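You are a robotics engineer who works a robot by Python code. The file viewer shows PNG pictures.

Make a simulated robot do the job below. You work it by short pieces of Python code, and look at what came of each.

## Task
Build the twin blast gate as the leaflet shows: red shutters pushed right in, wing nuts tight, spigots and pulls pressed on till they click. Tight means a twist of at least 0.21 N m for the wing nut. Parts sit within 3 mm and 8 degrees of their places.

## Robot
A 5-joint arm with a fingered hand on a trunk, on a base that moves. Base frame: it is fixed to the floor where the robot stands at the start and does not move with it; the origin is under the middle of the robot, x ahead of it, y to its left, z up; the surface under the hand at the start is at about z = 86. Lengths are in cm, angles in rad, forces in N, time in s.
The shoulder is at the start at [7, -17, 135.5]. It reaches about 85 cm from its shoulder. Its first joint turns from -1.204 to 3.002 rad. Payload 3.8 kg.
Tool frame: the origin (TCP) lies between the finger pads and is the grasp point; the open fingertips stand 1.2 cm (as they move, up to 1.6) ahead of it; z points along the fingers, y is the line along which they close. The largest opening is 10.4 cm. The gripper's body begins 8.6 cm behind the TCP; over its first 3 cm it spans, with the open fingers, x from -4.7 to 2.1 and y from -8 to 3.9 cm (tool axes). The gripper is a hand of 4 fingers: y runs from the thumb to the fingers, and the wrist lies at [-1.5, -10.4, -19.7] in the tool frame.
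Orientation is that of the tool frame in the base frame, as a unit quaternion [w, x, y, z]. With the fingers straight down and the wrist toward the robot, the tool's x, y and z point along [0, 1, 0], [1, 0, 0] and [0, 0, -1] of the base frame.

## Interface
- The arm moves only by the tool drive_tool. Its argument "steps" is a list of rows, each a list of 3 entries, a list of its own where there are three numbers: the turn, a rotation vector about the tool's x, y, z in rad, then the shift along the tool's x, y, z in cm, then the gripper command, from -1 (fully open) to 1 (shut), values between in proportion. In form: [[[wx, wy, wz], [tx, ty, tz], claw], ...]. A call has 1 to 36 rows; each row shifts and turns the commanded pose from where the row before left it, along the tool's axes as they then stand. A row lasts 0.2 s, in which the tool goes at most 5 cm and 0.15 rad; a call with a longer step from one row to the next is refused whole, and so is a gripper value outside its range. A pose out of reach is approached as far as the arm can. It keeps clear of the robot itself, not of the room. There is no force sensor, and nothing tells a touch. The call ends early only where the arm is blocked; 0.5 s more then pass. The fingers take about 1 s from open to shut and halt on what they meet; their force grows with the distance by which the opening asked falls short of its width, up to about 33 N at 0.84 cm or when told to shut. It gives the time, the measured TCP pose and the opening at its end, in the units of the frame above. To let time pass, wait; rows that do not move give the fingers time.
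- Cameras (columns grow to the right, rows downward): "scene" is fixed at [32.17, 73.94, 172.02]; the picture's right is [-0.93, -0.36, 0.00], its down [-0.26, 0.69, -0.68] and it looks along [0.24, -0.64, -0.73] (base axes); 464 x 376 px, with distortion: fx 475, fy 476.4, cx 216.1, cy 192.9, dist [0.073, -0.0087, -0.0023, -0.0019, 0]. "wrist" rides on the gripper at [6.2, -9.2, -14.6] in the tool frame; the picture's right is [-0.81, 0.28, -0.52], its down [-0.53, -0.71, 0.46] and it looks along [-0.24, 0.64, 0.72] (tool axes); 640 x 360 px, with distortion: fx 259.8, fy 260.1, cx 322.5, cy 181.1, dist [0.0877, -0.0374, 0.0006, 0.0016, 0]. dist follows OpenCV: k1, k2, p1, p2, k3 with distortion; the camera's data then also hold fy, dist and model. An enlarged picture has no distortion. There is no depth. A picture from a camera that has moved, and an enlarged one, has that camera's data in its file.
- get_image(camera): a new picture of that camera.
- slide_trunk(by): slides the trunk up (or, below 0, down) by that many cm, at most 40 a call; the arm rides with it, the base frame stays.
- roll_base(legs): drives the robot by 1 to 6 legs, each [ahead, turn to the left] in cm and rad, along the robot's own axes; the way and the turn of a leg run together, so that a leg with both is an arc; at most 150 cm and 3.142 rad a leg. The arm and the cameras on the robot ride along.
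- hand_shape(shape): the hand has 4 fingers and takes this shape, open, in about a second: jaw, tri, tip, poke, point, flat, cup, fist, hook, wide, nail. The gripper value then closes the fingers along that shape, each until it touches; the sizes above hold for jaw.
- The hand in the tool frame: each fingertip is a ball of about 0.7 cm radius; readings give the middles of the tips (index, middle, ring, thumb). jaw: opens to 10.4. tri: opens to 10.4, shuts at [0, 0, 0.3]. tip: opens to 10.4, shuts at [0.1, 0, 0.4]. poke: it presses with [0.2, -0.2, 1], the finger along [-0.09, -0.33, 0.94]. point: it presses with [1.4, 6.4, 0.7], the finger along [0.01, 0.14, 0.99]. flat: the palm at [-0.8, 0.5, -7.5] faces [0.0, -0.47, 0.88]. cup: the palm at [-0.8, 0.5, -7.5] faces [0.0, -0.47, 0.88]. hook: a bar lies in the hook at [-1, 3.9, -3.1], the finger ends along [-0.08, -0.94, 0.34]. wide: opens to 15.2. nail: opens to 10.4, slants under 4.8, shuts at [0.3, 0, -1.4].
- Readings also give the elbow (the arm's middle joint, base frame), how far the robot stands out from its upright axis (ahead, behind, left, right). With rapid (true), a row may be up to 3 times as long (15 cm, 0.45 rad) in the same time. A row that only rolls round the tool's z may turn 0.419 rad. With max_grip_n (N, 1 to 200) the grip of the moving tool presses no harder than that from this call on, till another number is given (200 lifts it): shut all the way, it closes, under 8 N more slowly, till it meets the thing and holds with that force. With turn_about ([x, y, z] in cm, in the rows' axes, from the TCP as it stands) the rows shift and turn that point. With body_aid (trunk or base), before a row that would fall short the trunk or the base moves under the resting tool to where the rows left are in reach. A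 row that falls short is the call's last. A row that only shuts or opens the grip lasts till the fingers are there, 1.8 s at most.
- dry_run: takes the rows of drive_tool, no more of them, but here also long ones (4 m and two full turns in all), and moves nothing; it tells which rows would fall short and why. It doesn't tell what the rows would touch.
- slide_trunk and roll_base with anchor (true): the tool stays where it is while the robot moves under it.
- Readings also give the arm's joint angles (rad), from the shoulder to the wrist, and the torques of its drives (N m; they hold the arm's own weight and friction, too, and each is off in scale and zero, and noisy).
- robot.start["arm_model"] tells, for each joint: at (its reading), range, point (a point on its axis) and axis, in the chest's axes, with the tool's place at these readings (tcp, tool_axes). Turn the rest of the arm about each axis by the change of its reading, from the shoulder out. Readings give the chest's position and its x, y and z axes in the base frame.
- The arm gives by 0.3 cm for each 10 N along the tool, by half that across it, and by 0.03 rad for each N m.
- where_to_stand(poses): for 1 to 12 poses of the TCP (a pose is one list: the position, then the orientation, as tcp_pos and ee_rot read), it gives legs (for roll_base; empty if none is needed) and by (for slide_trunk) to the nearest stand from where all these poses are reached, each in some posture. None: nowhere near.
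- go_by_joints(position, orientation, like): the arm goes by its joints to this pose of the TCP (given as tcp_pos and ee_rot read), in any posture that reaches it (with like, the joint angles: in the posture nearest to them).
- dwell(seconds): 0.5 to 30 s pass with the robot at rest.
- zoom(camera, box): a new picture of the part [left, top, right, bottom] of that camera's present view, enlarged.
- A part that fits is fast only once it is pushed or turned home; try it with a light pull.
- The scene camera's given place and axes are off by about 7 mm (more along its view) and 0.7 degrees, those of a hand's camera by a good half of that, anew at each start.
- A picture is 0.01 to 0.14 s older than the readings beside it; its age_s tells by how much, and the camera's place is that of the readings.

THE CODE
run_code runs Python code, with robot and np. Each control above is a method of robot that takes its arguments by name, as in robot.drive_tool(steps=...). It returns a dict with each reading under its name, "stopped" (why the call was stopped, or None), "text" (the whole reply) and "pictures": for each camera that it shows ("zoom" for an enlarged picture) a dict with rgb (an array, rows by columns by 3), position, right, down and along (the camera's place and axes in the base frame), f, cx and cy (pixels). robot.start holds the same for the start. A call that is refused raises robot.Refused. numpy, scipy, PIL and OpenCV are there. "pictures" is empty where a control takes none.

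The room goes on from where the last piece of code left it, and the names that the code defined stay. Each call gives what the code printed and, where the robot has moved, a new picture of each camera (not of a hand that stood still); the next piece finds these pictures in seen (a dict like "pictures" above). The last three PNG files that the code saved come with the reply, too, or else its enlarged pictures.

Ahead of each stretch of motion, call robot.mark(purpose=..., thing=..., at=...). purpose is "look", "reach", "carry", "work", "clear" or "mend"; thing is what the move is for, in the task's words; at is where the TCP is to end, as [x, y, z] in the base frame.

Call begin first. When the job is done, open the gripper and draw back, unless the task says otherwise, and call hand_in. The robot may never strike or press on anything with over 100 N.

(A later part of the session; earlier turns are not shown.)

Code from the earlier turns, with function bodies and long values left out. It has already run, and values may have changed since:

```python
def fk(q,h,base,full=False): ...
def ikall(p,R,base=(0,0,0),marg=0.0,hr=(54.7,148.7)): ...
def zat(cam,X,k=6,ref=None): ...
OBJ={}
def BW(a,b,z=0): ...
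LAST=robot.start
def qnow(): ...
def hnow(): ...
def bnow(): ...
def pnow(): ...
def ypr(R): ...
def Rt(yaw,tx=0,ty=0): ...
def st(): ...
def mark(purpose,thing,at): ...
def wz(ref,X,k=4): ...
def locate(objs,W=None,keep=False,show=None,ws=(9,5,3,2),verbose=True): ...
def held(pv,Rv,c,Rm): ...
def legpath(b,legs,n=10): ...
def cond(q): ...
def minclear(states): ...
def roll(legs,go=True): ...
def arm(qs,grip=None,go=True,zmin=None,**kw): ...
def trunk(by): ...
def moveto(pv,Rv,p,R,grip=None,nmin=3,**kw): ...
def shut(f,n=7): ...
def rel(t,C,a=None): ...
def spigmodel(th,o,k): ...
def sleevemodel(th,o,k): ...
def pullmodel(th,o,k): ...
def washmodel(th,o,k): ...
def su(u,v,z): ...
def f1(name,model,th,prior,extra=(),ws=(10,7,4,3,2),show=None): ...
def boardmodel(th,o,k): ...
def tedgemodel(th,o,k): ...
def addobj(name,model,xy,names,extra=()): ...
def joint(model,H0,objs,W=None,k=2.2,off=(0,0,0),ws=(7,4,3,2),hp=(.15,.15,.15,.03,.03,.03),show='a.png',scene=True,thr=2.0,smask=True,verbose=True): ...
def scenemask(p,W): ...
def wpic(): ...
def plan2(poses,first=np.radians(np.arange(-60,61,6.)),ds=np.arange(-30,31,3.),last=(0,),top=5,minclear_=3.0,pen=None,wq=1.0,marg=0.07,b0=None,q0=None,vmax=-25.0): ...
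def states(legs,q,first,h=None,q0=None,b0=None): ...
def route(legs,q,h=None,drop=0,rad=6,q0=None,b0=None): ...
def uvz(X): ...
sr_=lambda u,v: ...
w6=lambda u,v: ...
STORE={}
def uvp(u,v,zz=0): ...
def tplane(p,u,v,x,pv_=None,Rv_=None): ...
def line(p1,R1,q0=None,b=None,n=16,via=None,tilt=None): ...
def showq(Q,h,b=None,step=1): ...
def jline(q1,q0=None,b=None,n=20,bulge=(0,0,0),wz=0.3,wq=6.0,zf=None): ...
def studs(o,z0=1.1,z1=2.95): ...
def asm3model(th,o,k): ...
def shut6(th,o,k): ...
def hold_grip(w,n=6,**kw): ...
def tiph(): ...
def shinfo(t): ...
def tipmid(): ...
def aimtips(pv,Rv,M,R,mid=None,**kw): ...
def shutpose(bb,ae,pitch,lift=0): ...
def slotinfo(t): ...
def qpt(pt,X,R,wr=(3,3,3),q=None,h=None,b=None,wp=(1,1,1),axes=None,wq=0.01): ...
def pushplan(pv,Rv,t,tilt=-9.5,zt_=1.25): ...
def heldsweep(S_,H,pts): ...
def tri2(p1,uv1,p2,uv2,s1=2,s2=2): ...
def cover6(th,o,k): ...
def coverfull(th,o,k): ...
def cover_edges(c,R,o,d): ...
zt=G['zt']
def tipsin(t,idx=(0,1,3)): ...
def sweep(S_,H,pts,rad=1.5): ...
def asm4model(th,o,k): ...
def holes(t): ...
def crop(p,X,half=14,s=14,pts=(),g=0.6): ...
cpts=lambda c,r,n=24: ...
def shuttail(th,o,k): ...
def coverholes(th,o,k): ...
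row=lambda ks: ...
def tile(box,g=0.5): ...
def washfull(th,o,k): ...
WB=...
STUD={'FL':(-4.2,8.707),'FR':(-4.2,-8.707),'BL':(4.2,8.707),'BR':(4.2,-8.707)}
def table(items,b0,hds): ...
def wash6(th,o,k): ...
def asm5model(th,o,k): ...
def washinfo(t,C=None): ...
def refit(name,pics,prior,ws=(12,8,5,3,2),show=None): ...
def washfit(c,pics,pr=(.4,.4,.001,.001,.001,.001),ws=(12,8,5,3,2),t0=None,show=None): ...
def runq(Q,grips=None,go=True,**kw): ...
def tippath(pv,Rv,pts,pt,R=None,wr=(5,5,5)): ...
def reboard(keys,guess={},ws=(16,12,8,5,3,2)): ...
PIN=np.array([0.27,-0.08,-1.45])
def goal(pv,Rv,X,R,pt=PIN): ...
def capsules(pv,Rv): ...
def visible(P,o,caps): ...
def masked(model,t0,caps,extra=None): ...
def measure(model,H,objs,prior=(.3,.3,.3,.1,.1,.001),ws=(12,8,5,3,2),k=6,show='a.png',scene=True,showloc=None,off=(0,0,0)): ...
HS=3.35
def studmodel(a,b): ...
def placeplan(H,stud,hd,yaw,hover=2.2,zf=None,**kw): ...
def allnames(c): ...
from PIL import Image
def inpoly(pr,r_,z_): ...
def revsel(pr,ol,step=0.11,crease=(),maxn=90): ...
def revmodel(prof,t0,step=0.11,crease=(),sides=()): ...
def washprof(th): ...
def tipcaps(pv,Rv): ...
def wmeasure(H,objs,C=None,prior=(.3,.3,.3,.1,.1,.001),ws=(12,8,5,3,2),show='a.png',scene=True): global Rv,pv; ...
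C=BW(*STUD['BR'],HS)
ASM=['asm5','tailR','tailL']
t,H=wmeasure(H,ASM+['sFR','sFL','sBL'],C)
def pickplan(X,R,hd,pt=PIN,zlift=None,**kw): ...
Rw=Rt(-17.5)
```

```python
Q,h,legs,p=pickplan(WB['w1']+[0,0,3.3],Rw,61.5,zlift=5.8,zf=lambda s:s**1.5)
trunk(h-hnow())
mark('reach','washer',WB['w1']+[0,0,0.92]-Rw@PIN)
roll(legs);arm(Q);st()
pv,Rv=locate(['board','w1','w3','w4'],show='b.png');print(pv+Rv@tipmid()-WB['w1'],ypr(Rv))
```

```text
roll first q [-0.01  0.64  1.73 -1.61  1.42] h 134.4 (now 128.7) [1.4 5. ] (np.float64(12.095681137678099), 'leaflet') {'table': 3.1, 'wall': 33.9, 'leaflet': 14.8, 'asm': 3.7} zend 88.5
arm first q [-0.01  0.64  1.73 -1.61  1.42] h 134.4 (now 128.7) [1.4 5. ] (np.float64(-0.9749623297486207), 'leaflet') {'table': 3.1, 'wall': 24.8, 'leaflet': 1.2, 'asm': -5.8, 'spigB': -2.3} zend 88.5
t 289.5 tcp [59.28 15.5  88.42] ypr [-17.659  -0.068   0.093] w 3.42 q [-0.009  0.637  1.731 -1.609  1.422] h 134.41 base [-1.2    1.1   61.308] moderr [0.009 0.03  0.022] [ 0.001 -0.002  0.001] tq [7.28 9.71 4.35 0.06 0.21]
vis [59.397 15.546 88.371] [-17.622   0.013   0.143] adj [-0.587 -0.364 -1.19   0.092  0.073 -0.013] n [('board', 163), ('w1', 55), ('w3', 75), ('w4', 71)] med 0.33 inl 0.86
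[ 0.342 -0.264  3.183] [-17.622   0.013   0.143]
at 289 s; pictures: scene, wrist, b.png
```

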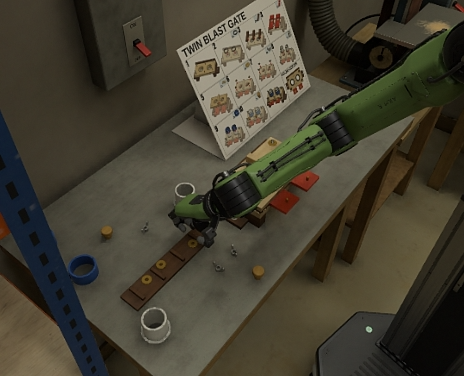

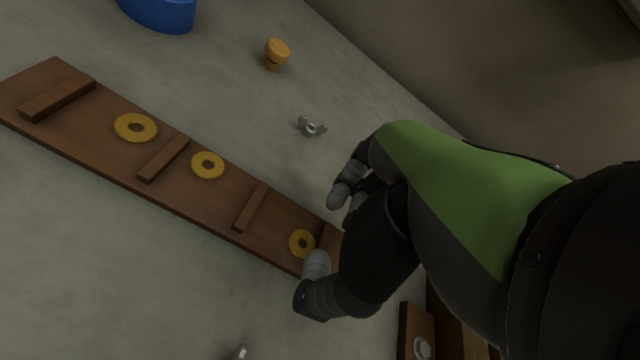

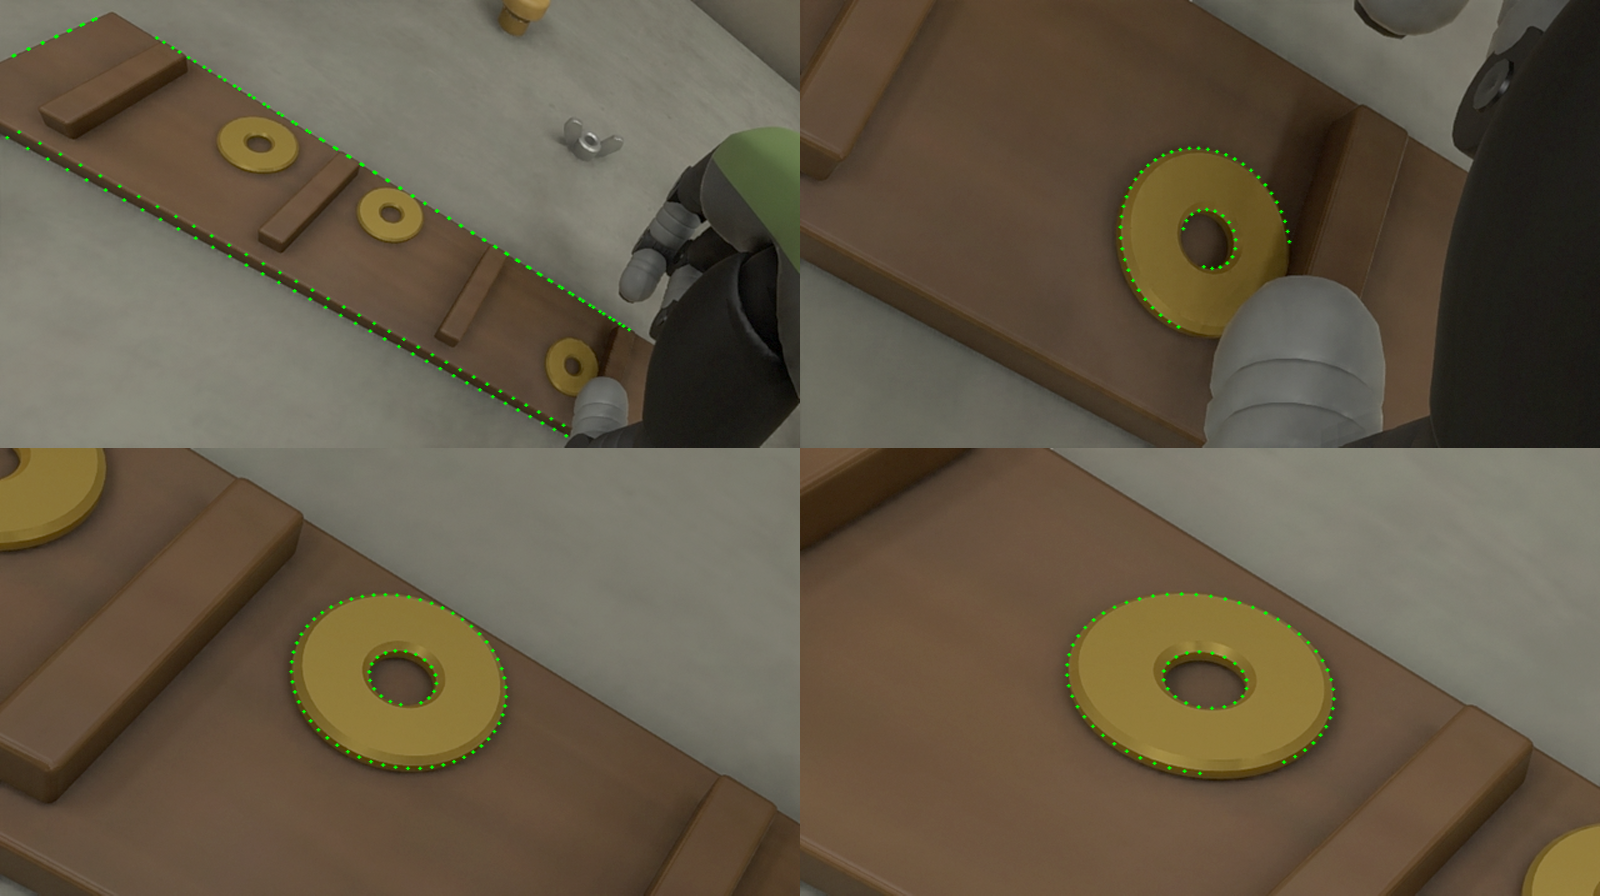

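```python
print(OBJ['w1'])
dz=aimtips(pv,Rv,WB['w1']+[0,0,1.2],Rt(-17.5,0.5),mid=PIN);trunk(dz);st()
pv,Rv=locate(['board','w1','w3','w4'],show='b.png');print(pv+Rv@PIN-WB['w1'],ypr(Rv))
ft=np.array(LAST['fingertips']);print((ft[[0,3]]@Rv.T+pv-WB['w1']).round(2))
t,Hw=wmeasure(held(pv,Rv,WB['w1'],np.eye(3)),['board','w3','w4'],WB['w1'],prior=(.3,.3,.3,.001,.001,.001))
```

```text
(<function <lambda>.<locals>.<lambda> at 0x7f1f9a581080>, ['boardx', 'boardy', 'zt'])
t 291.8 tcp [58.98 15.83 86.37] ypr [-17.66    0.548  -0.167] w 3.42 q [ 0.     0.627  1.724 -1.614  1.414] h 132.65 base [-1.21   1.15  61.308] moderr [-0.062  0.04  -0.089] [ 0.001 -0.001  0.001] tq [6.56 9.71 3.95 0.21 0.26]
vis [59.103 15.804 86.476] [-17.711   0.651  -0.206] adj [-0.701  0.087  0.176  0.189 -0.035 -0.105] n [('board', 146), ('w1', 53), ('w3', 75), ('w4', 62)] med 0.37 inl 0.86
[0.024 0.063 1.303] [-17.711   0.651  -0.206]
[[ 2.43 -0.71  1.23]
 [-2.3   0.7   1.34]]
fit [59.09  16.012 86.631  0.001  0.001 -0.001] n 192 med 0.48 inl 0.66
tilt [0. 0.] tips rel [[-0.07, 2.52, 1.25], [0.03, -2.42, 1.36]] ('off', array([-0.008, -0.014,  0.009]))
at 292 s; pictures: scene, wrist, b.png, a.png
```

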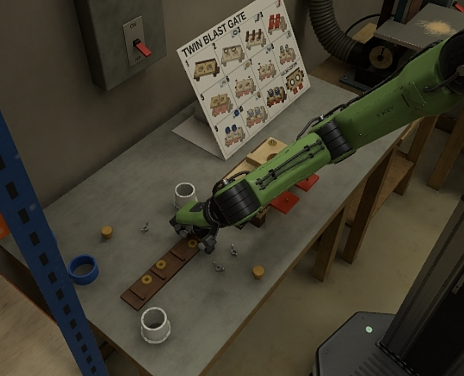

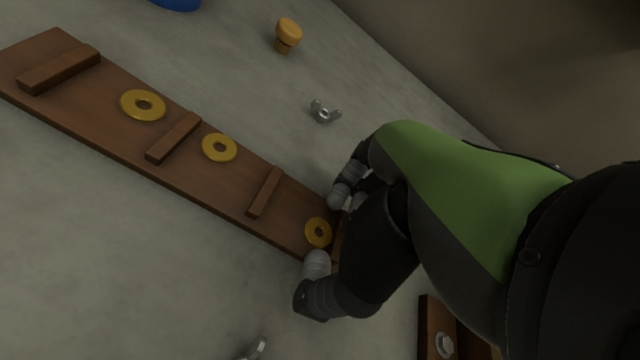

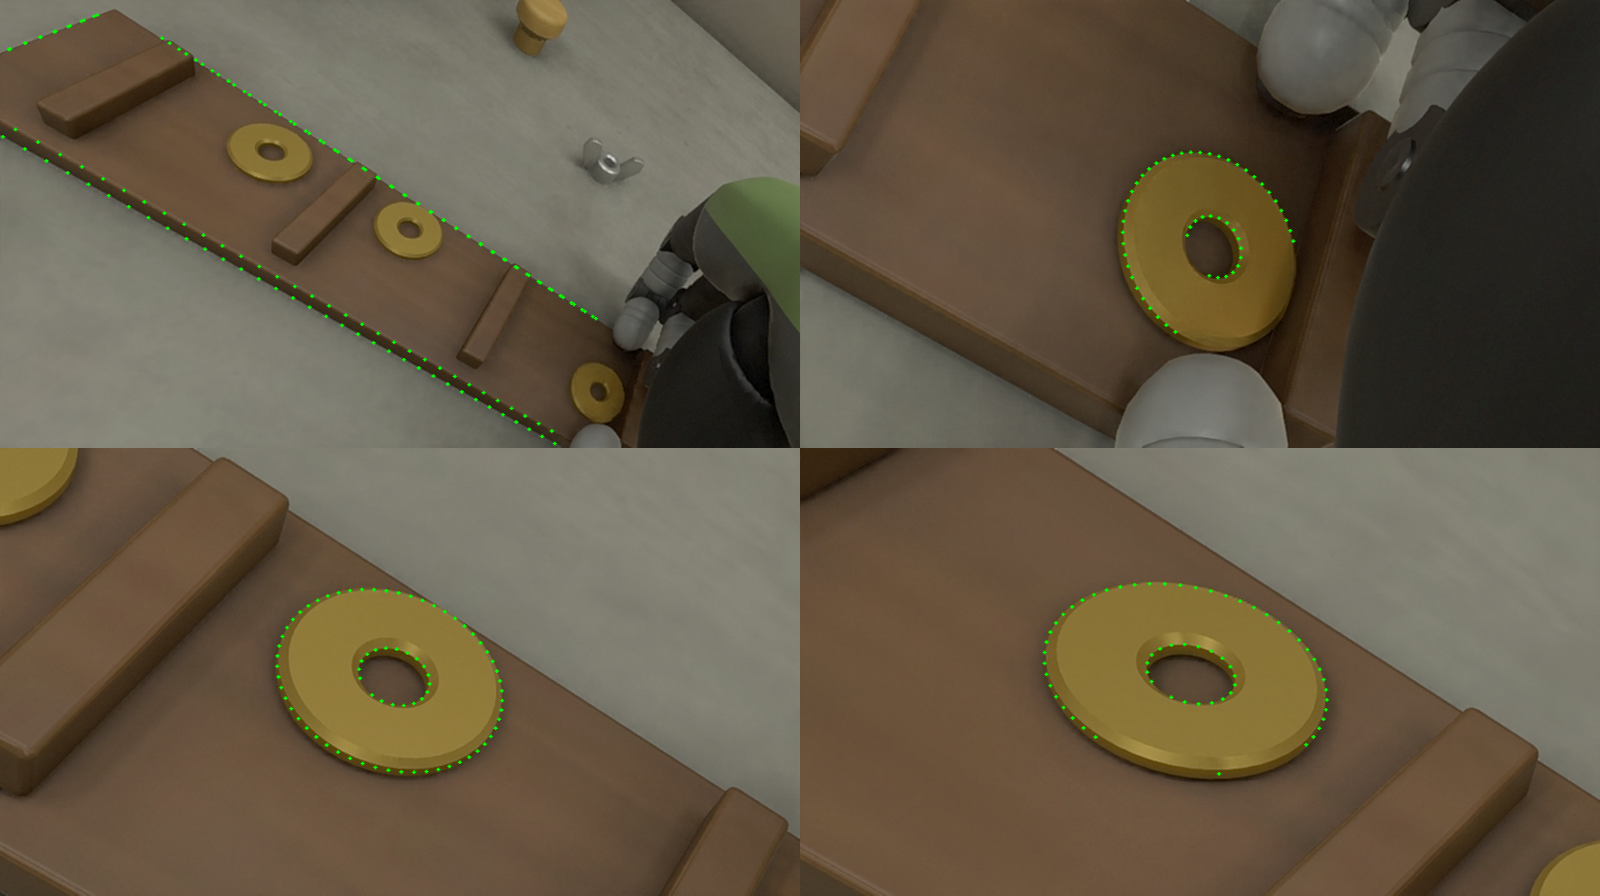

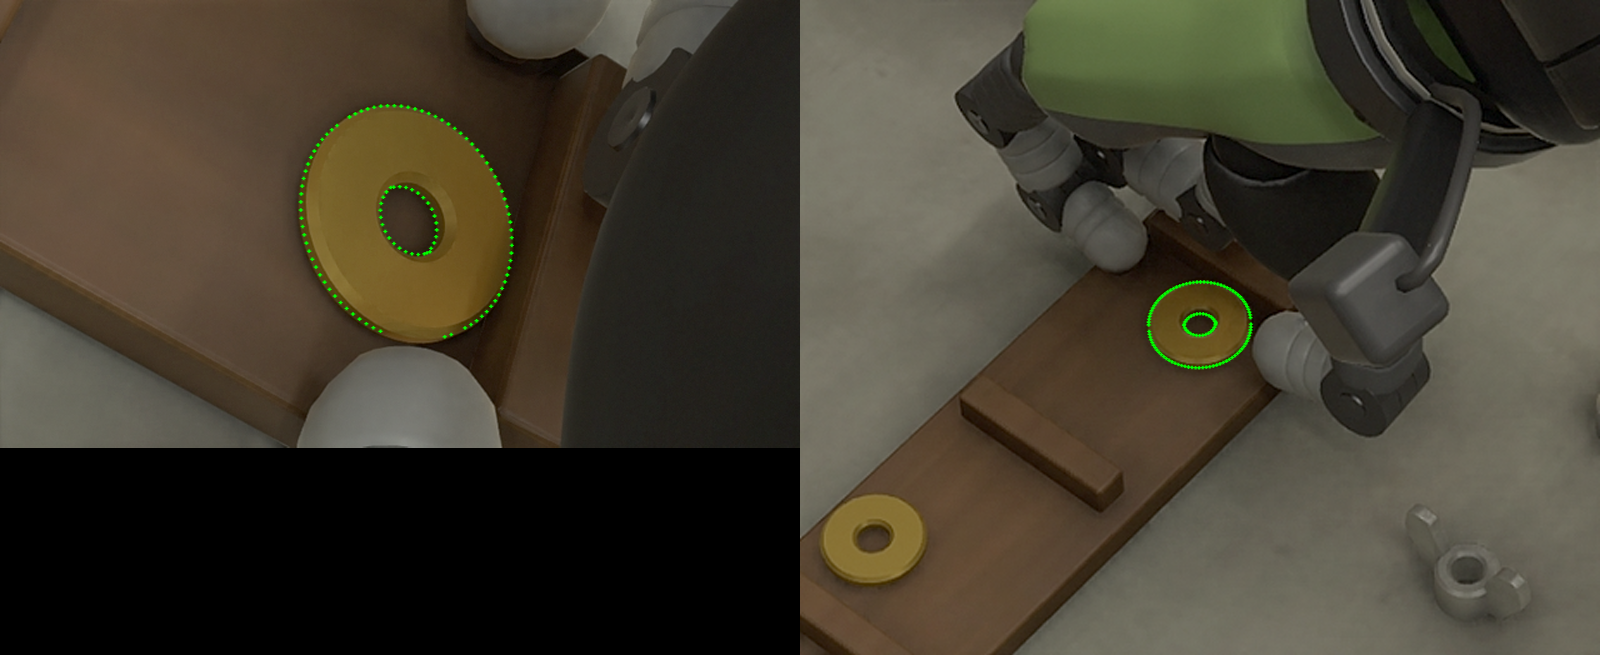

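```python
trunk(-0.42);st()
t,Hw=wmeasure(held(pv,Rv,WB['w1']+[0,0,0.42],np.eye(3)),['board','w3','w4'],WB['w1'],prior=(.3,.3,.3,.001,.001,.001));print(np.array(LAST['fingertips']).round(2))
```

```text
t 292.5 tcp [59.03 15.72 86.11] ypr [-17.66    0.548  -0.167] w 3.39 q [-0.002  0.628  1.728 -1.614  1.415] h 132.22 base [-1.29   1.12  61.308] moderr [ 0.096 -0.048  0.018] [-0.001  0.001 -0.   ] tq [5.38 8.28 3.86 0.03 0.22]
fit [59.01  16.112 86.778  0.001 -0.002  0.   ] n 206 med 0.35 inl 0.74
tilt [ 0.1 -0.1] tips rel [[0.04, 2.67, 0.76], [0.14, -2.27, 0.87]] ('off', array([-0.115,  0.057,  0.155]))
[[ 0.27  2.45 -1.41]
 [-0.87 -0.42 -4.8 ]
 [-2.47 -0.66 -5.47]
 [ 0.17 -2.49 -1.46]]
at 292 s; pictures: scene, wrist, a.png
```

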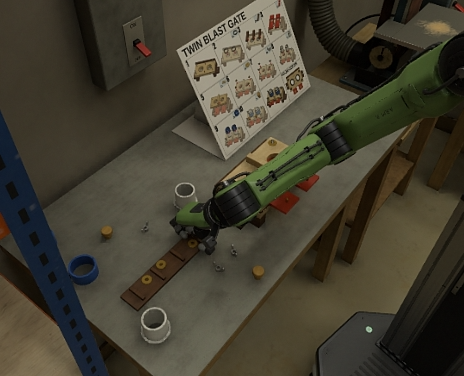

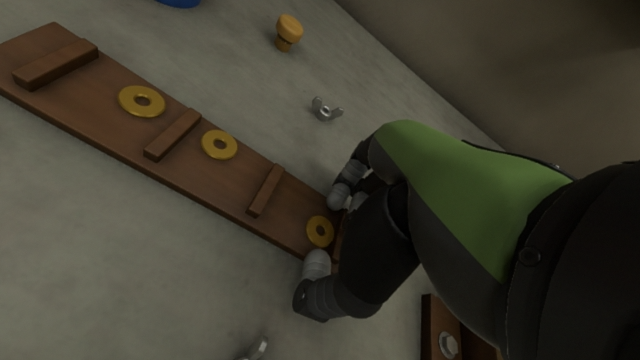

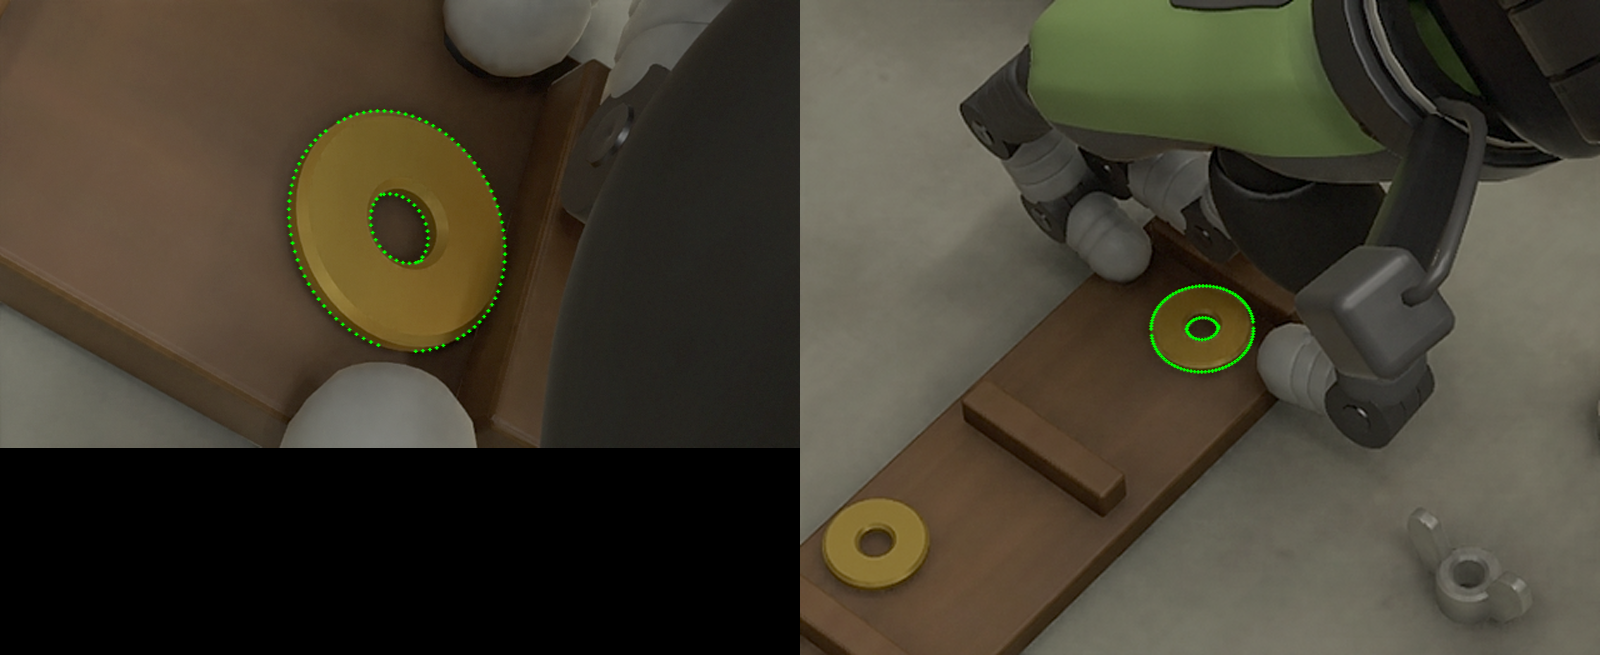

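```python
shut(5,7);st()
t,H=wmeasure(held(pv,Rv,WB['w1']+[0,0,0.05],np.eye(3)),['board','w3','w4'],WB['w1']);print(np.array(LAST['fingertips']).round(2),H[0])
```

```text
t 295.0 tcp [58.94 15.86 86.14] ypr [-17.727   0.733  -0.032] w 1.47 q [ 0.     0.627  1.726 -1.614  1.414] h 132.22 base [-1.33   1.11  61.308] moderr [0.031 0.056 0.059] [ 0.002  0.002 -0.001] tq [5.59 7.84 3.52 0.11 0.18]
fit [58.926 16.201 86.796  0.07   0.019  0.   ] n 136 med 0.38 inl 0.77
tilt [3.5 2.3] tips rel [[0.05, 1.6, 0.87], [0.02, -1.42, 0.82]] ('off', array([-0.223,  0.116,  0.173]))
[[ 0.22  1.34 -1.44]
 [-0.92 -0.26 -5.69]
 [-2.45 -0.53 -6.35]
 [ 0.25 -1.68 -1.48]] [ 0.324 -0.287 -0.62 ]
at 295 s; pictures: scene, wrist, a.png
```

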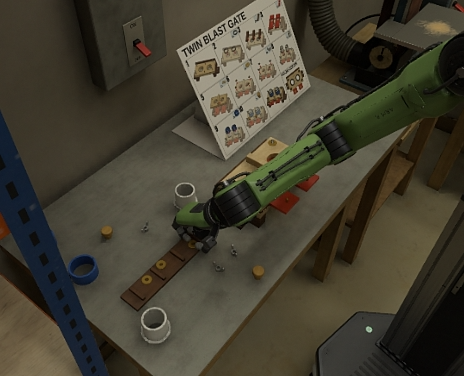

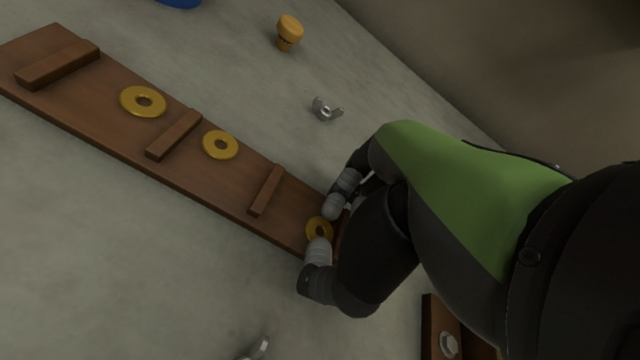

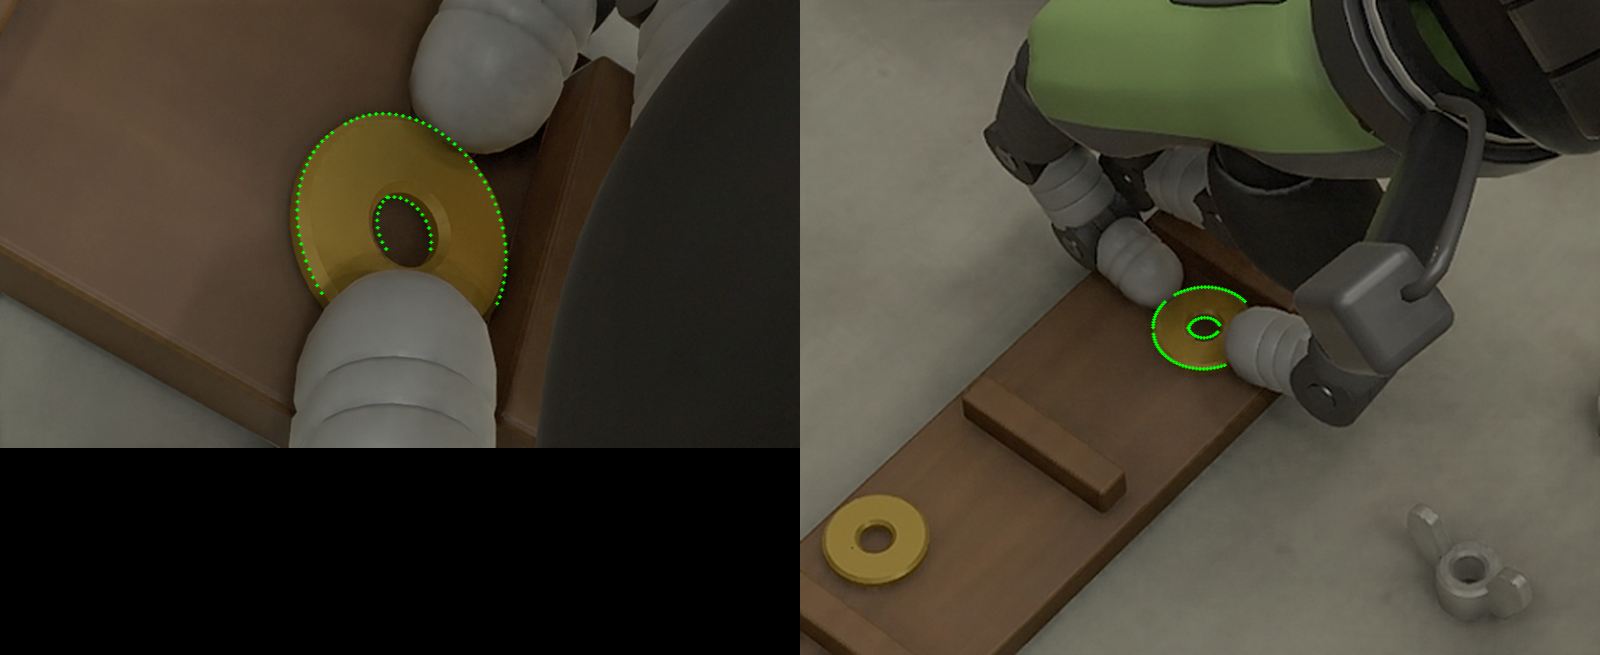

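```python
H=(np.array([0.28,-0.15,-0.58]),Rt(-17.5).T)
for hd in (55,58,61.3): Q,h,legs,p=placeplan(H,'FL',hd,-17.5)
Q,h,legs,p=placeplan(H,'FL',np.degrees(bnow()[2]),-17.5)
mark('carry','washer',p-[0,0,3.3])
trunk(11.5);st()
t,H=wmeasure(H,['board','w3','w4']);print(np.array(LAST['fingertips']).round(2),H[0])
```

```text
q [-0.44  0.73  2.23 -1.7   1.62] h 140.0 lift 7.8 [1.5 5.3] (np.float64(17.844875415792536), 'leaflet') {'table': 8.4, 'wall': 37.1, 'leaflet': 19.5, 'asm': 1.2}
q [-0.52  0.75  2.17 -1.62  1.72] h 142.3 lift 10.1 [1.3 4.8] (np.float64(17.84437679402917), 'leaflet') {'table': 10.2, 'wall': 37.1, 'leaflet': 18.8, 'asm': 1.2}
q [-0.59  0.78  2.12 -1.54  1.82] h 144.4 lift 12.2 [1.2 4.5] (np.float64(17.84455521098435), 'leaflet') {'table': 10.3, 'wall': 37.0, 'leaflet': 18.3, 'asm': 1.4}
q [-0.59  0.78  2.12 -1.54  1.82] h 144.4 lift 12.2 [1.2 4.5] (np.float64(17.844574566280315), 'leaflet') {'table': 10.3, 'wall': 37.0, 'leaflet': 18.3, 'asm': 1.4}
t 296.9 tcp [58.97 15.77 97.43] ypr [-17.727   0.8    -0.125] w 1.42 q [-0.002  0.625  1.723 -1.611  1.414] h 143.76 base [-1.23   1.13  61.308] moderr [0.04  0.003 0.006] [ 0.002  0.001 -0.001] tq [7.3  9.81 4.56 0.07 0.24]
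fit [58.944 16.183 98.098 -0.009  0.013 -0.003] n 139 med 0.19 inl 0.91
tilt [-0.7  0.6] tips rel [[0.0, 1.73, 0.65], [0.09, -1.39, 0.89]] 
[[ 0.34  1.44 -1.25]
 [-0.92 -0.26 -5.69]
 [-2.45 -0.53 -6.35]
 [ 0.25 -1.68 -1.48]] [ 0.336 -0.291 -0.594]
at 297 s; pictures: scene, wrist, a.png
```

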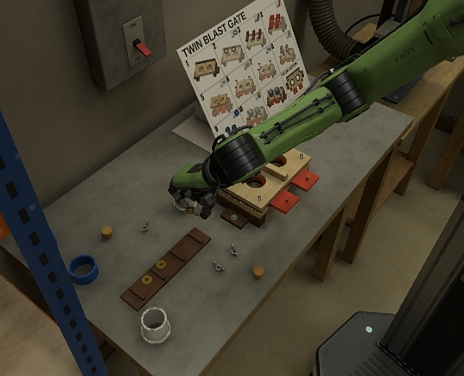

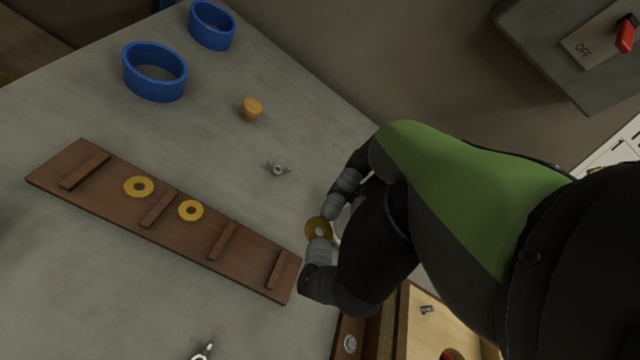

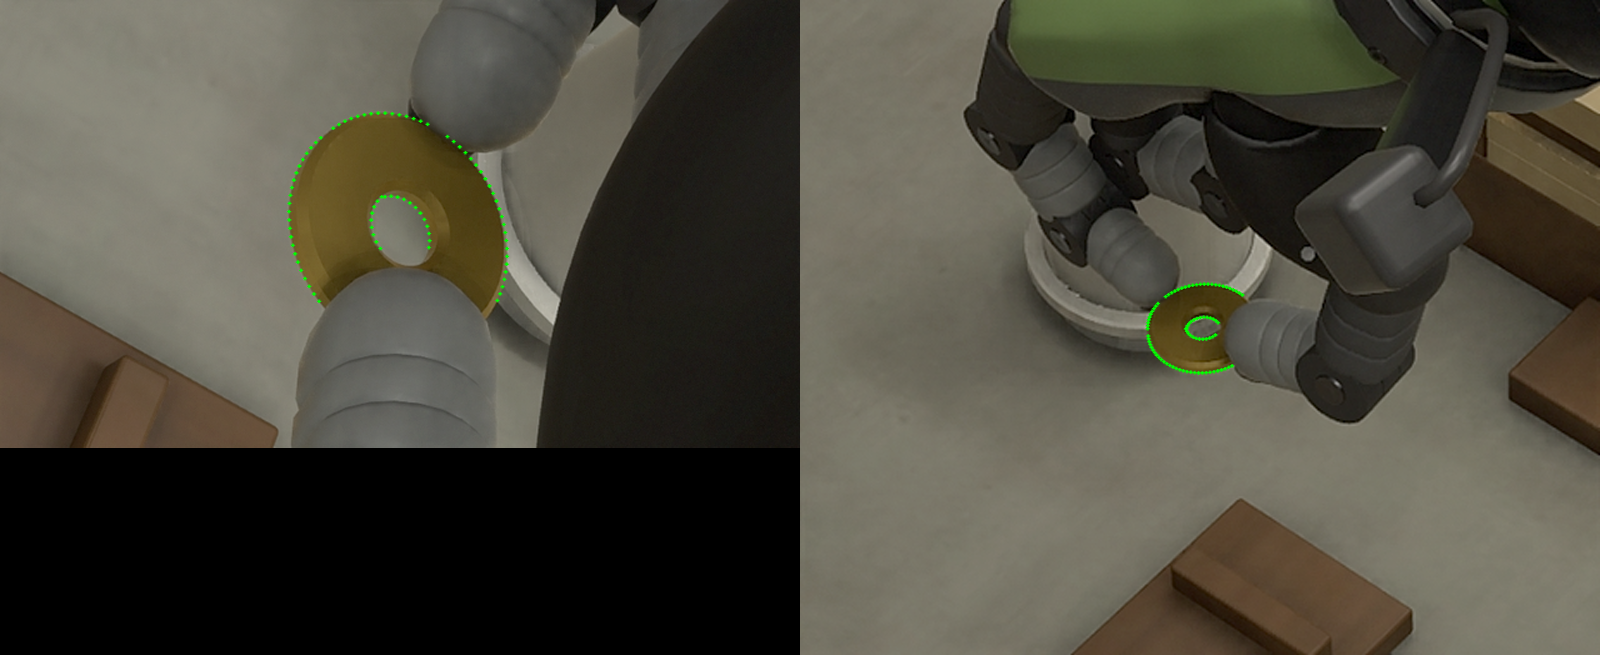

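```python
W=locate.W
STORE['slv2g']=wz(W,np.r_[87,27,zt+1],5);STORE['slv1g']=wz(W,np.r_[77.6,30.7,zt+1],4);STORE['nut1g']=wz(W,np.r_[71,15.8,zt+0.8],6);STORE['pull1g']=wz(W,np.r_[77.5,20.8,zt+1.2],6)
Image.fromarray(np.vstack([np.hstack([STORE['slv2g']['rgb'],STORE['slv1g']['rgb']]),np.hstack([STORE['nut1g']['rgb'],STORE['pull1g']['rgb']])])).save('c.png')
Q,h,legs,p=placeplan(H,'FL',np.degrees(bnow()[2]),-17.5,hover=1.6)
arm(Q);st()
C=BW(*STUD['FL'],HS)
t,H=wmeasure(H,ASM+['sBL','board'],C);print(np.array(LAST['fingertips']).round(2),H[0])
```

```text
q [-0.6   0.78  2.11 -1.53  1.83] h 144.0 lift 0.3 [1.2 4.5] (np.float64(17.41244786441701), 'leaflet') {'table': 9.7, 'wall': 37.1, 'leaflet': 18.2, 'asm': 0.8}
t 298.6 tcp [48.04  3.36 95.01] ypr [-17.405   0.166   0.548] w 1.42 q [-0.602  0.785  2.114 -1.525  1.834] h 143.76 base [-1.26   1.12  61.308] moderr [-0.091  0.039 -0.016] [0.    0.002 0.001] tq [-0.01  8.54  3.84 -0.02  0.3 ]
fit [48.22   3.511 95.341 -0.018 -0.009  0.   ] n 144 med 0.27 inl 0.94
tilt [-0.8 -0.8] tips rel [[-0.07, 1.56, 0.91], [0.03, -1.56, 1.19]] ('off', array([ 0.322, -0.125,  1.142]))
[[ 0.34  1.44 -1.25]
 [-0.92 -0.26 -5.69]
 [-2.45 -0.53 -6.35]
 [ 0.25 -1.68 -1.48]] [ 0.246 -0.105 -0.315]
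at 299 s; pictures: scene, wrist, c.png, a.png
```

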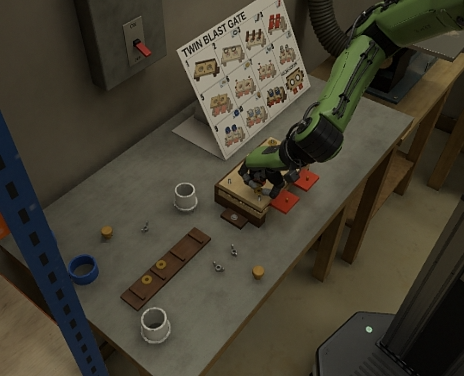

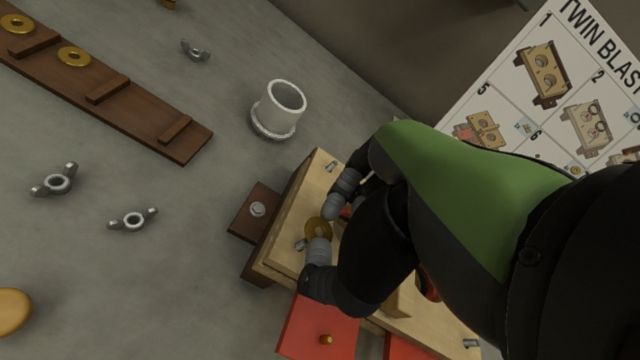

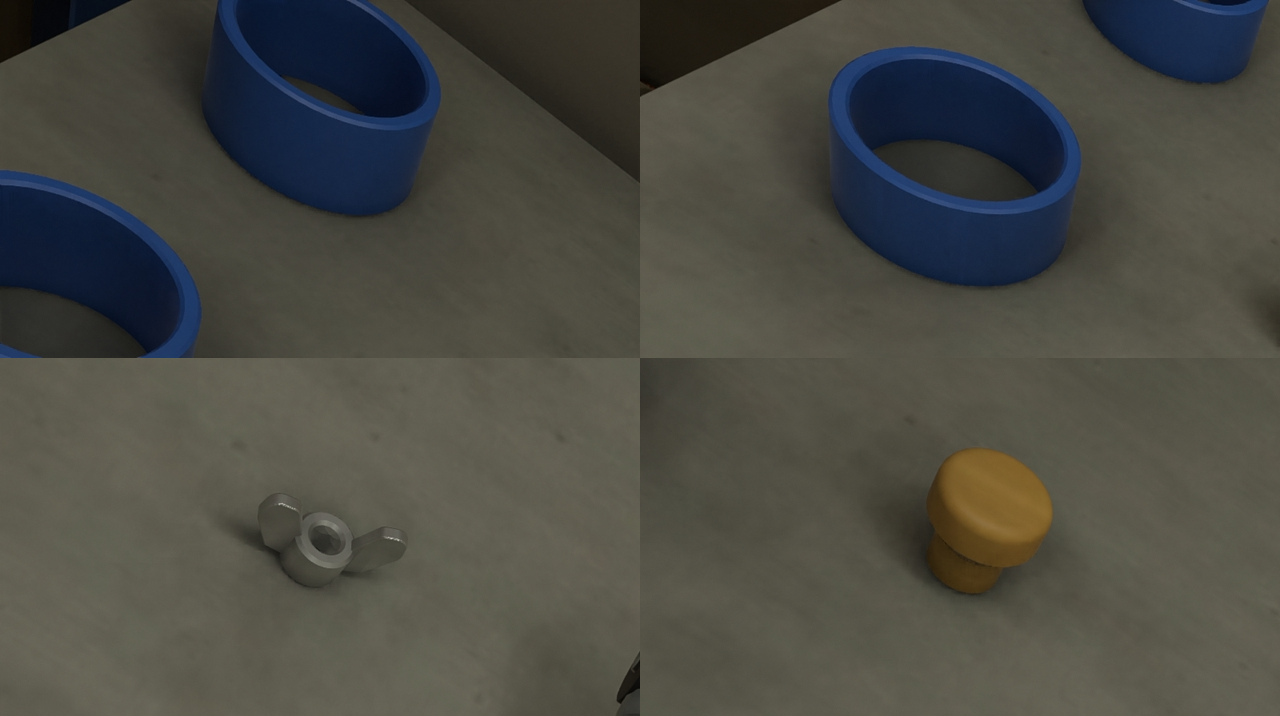

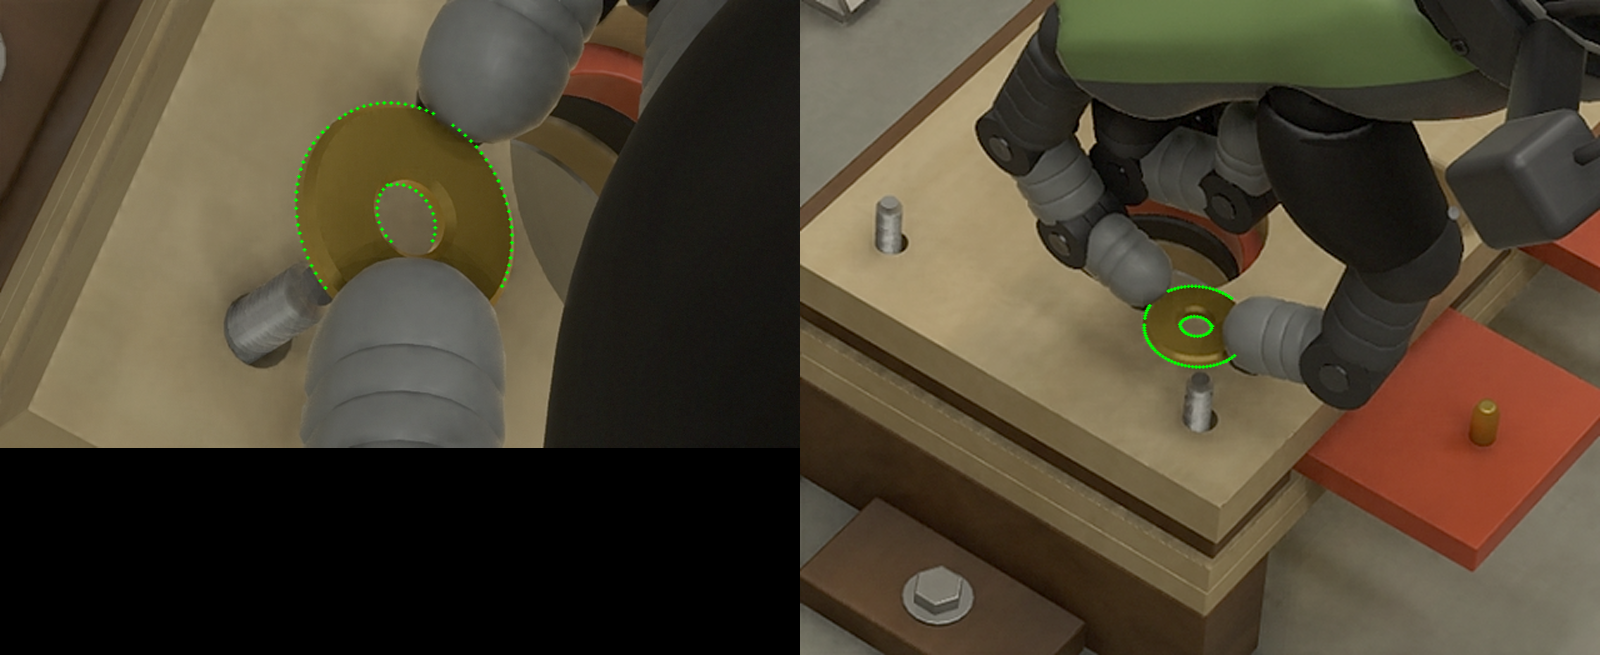

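```python
pv,Rv=locate(ASM+['sBL','board','spigB'],show='b.png')
Hs=H
t,H=wmeasure((np.array([0.336,-0.291,-0.594]),H[1]),ASM+['sBL','board','spigB'],C,scene=False);print(H[0])
W=locate.W
STORE['nut2h']=wz(W,np.r_[49.9,14.7,zt+0.8],6);STORE['nut3h']=wz(W,np.r_[51.6,19.9,zt+0.8],6)
```

```text
vis [48.249  3.266 95.056] [-17.439   0.257   0.774] adj [3.126 1.436 0.575 0.177 0.125 0.015] n [('asm5', 88), ('tailL', 52), ('sBL', 26), ('board', 148), ('spigB', 125)] med 0.33 inl 0.95
fit [48.153  3.598 95.505 -0.005 -0.007  0.001] n 54 med 0.16 inl 0.91
tilt [-0.1 -0.4] tips rel [[-0.03, 1.64, 0.79], [0.06, -1.47, 1.05]] ('off', array([ 0.231, -0.062,  1.306]))
[ 0.295 -0.193 -0.444]
at 299 s; pictures: b.png, a.png
```

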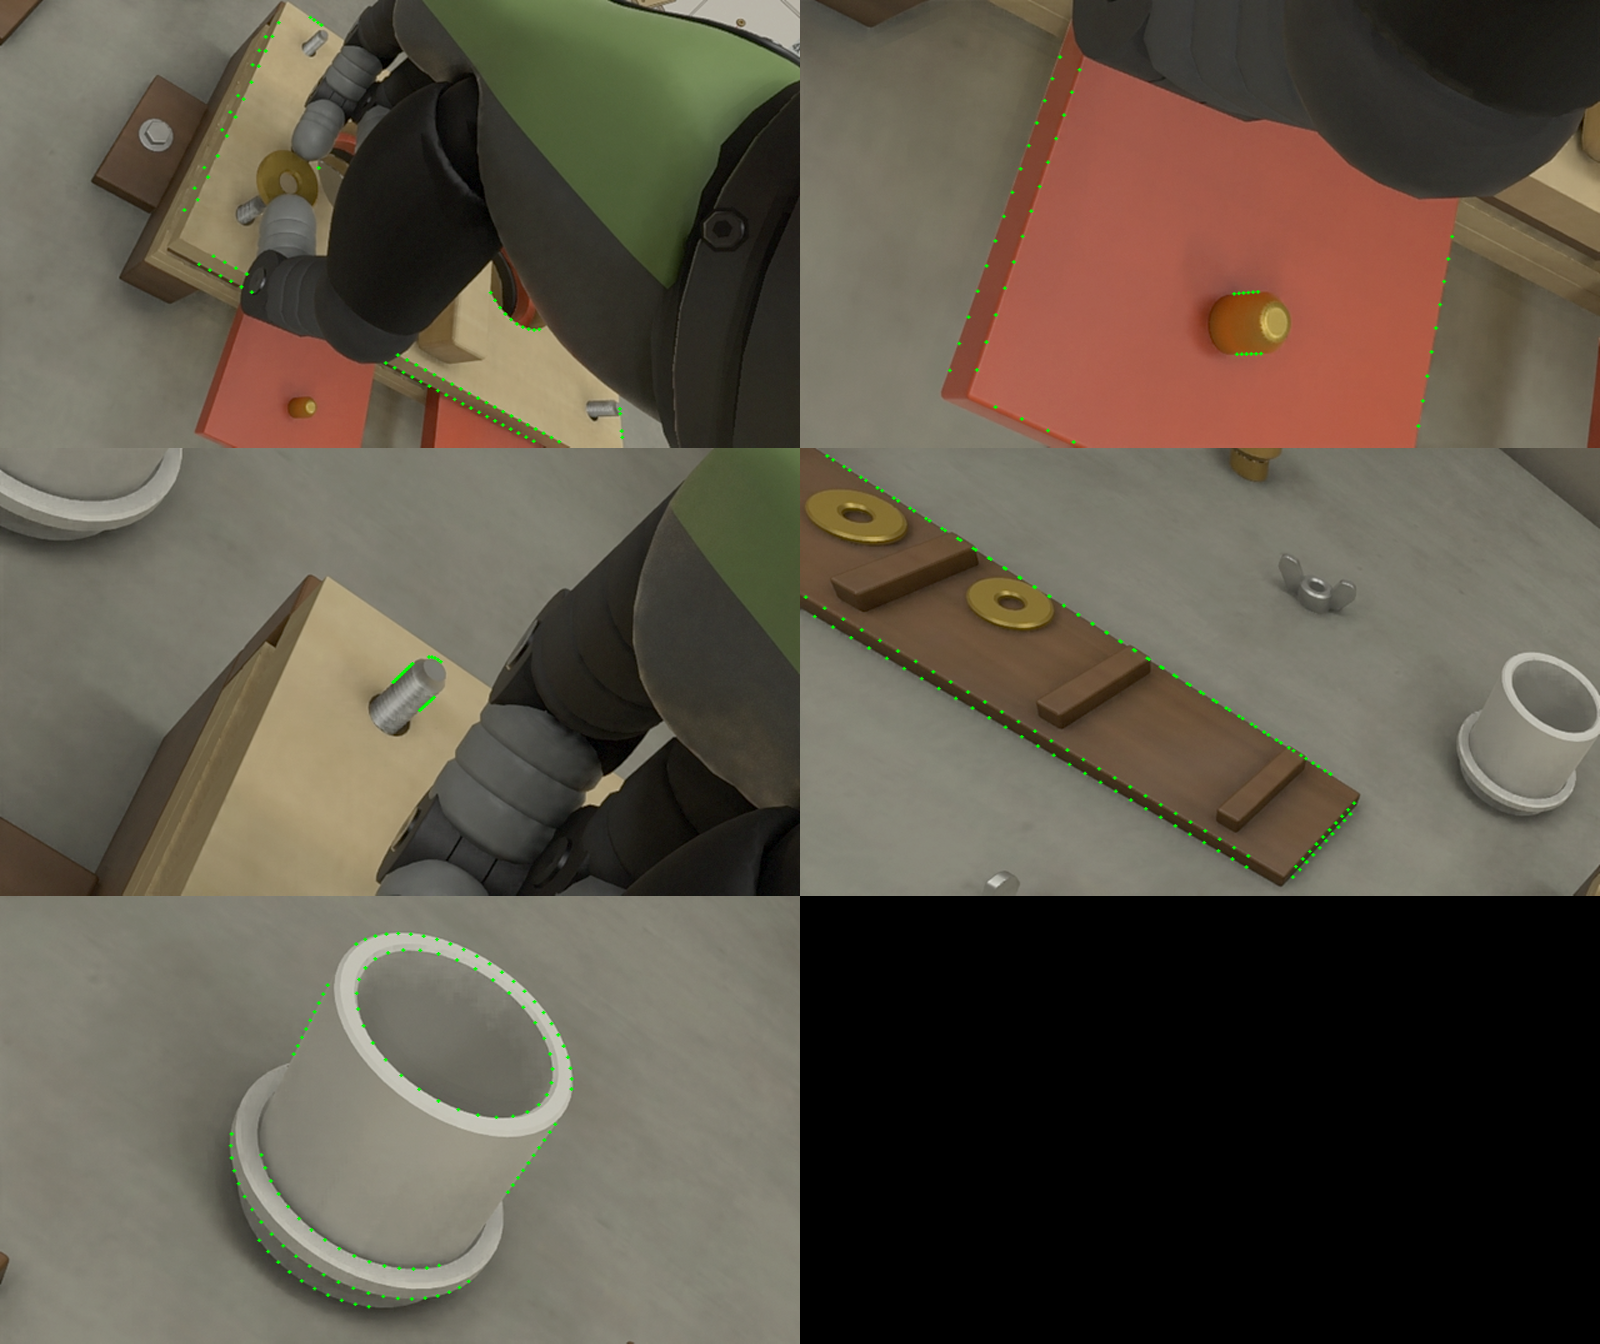

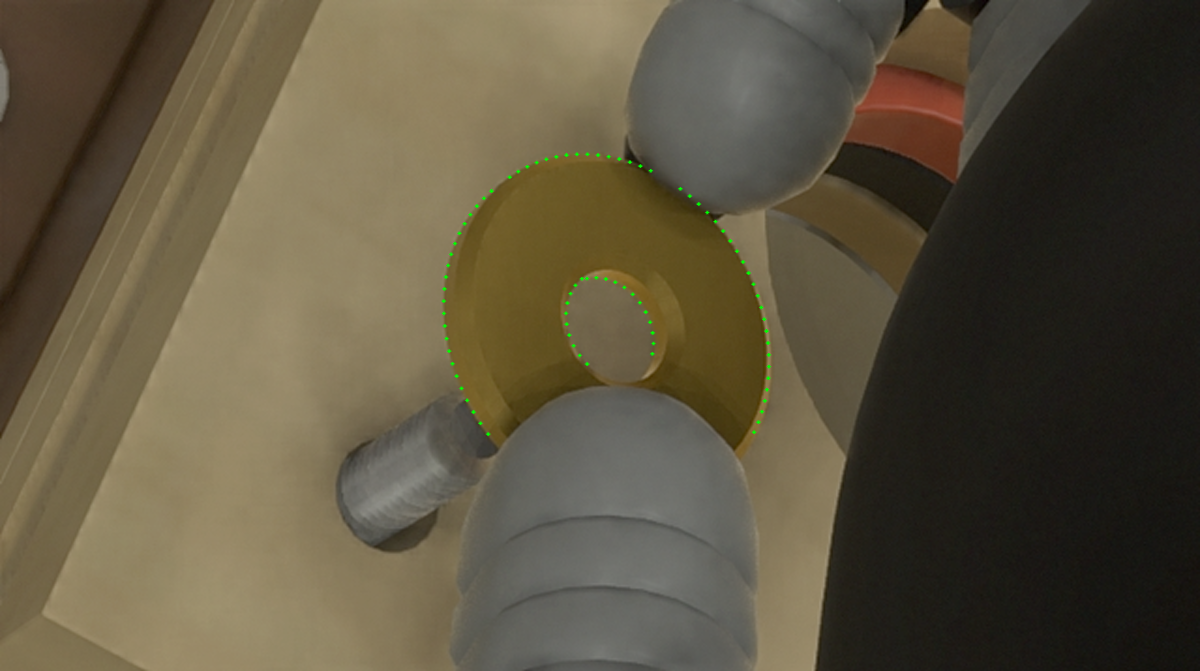

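```python
def nudge(t,C,zgoal,gain=1.0,R=None):
    d=C+[0,0,zgoal]-t[:3];d[:2]*=gain
    if R is None: dz=moveto(pv,Rv,pv+d,Rv)
    else: dz=moveto(pv,Rv,t[:3]+d-R@Rv.T@(t[:3]-pv),R)
    trunk(dz);st()
nudge(t,C,0.25,0.9)
LM=ASM+['sBL','board','spigB']
t,H=wmeasure(H,LM,C,scene=False,show='b.png');print(H[0])
t2,H2=wmeasure(H,LM,C,scene=True);print(H2[0])
```

```text
t 300.1 tcp [47.94  3.58 93.83] ypr [-17.499  -0.018   0.413] w 1.41 q [-0.599  0.784  2.122 -1.538  1.831] h 142.4 base [-1.22   1.07  61.308] moderr [-0.131  0.227 -0.051] [-0. -0.  0.] tq [ 0.76  7.57  3.54 -0.03  0.19]
fit [48.052  3.756 94.444 -0.016 -0.006  0.001] n 49 med 0.14 inl 0.86
tilt [-0.8 -0.6] tips rel [[-0.01, 1.66, 0.76], [0.02, -1.41, 1.04]] ('off', array([0.087, 0.056, 0.245]))
[ 0.308 -0.206 -0.469]
fit [48.109  3.698 94.319 -0.01  -0.015  0.001] n 143 med 0.24 inl 0.9
tilt [-0.3 -1. ] tips rel [[-0.06, 1.59, 0.87], [-0.02, -1.47, 1.18]] ('off', array([0.159, 0.019, 0.12 ]))
[ 0.268 -0.133 -0.345]
at 300 s; pictures: scene, wrist, b.png, a.png
```

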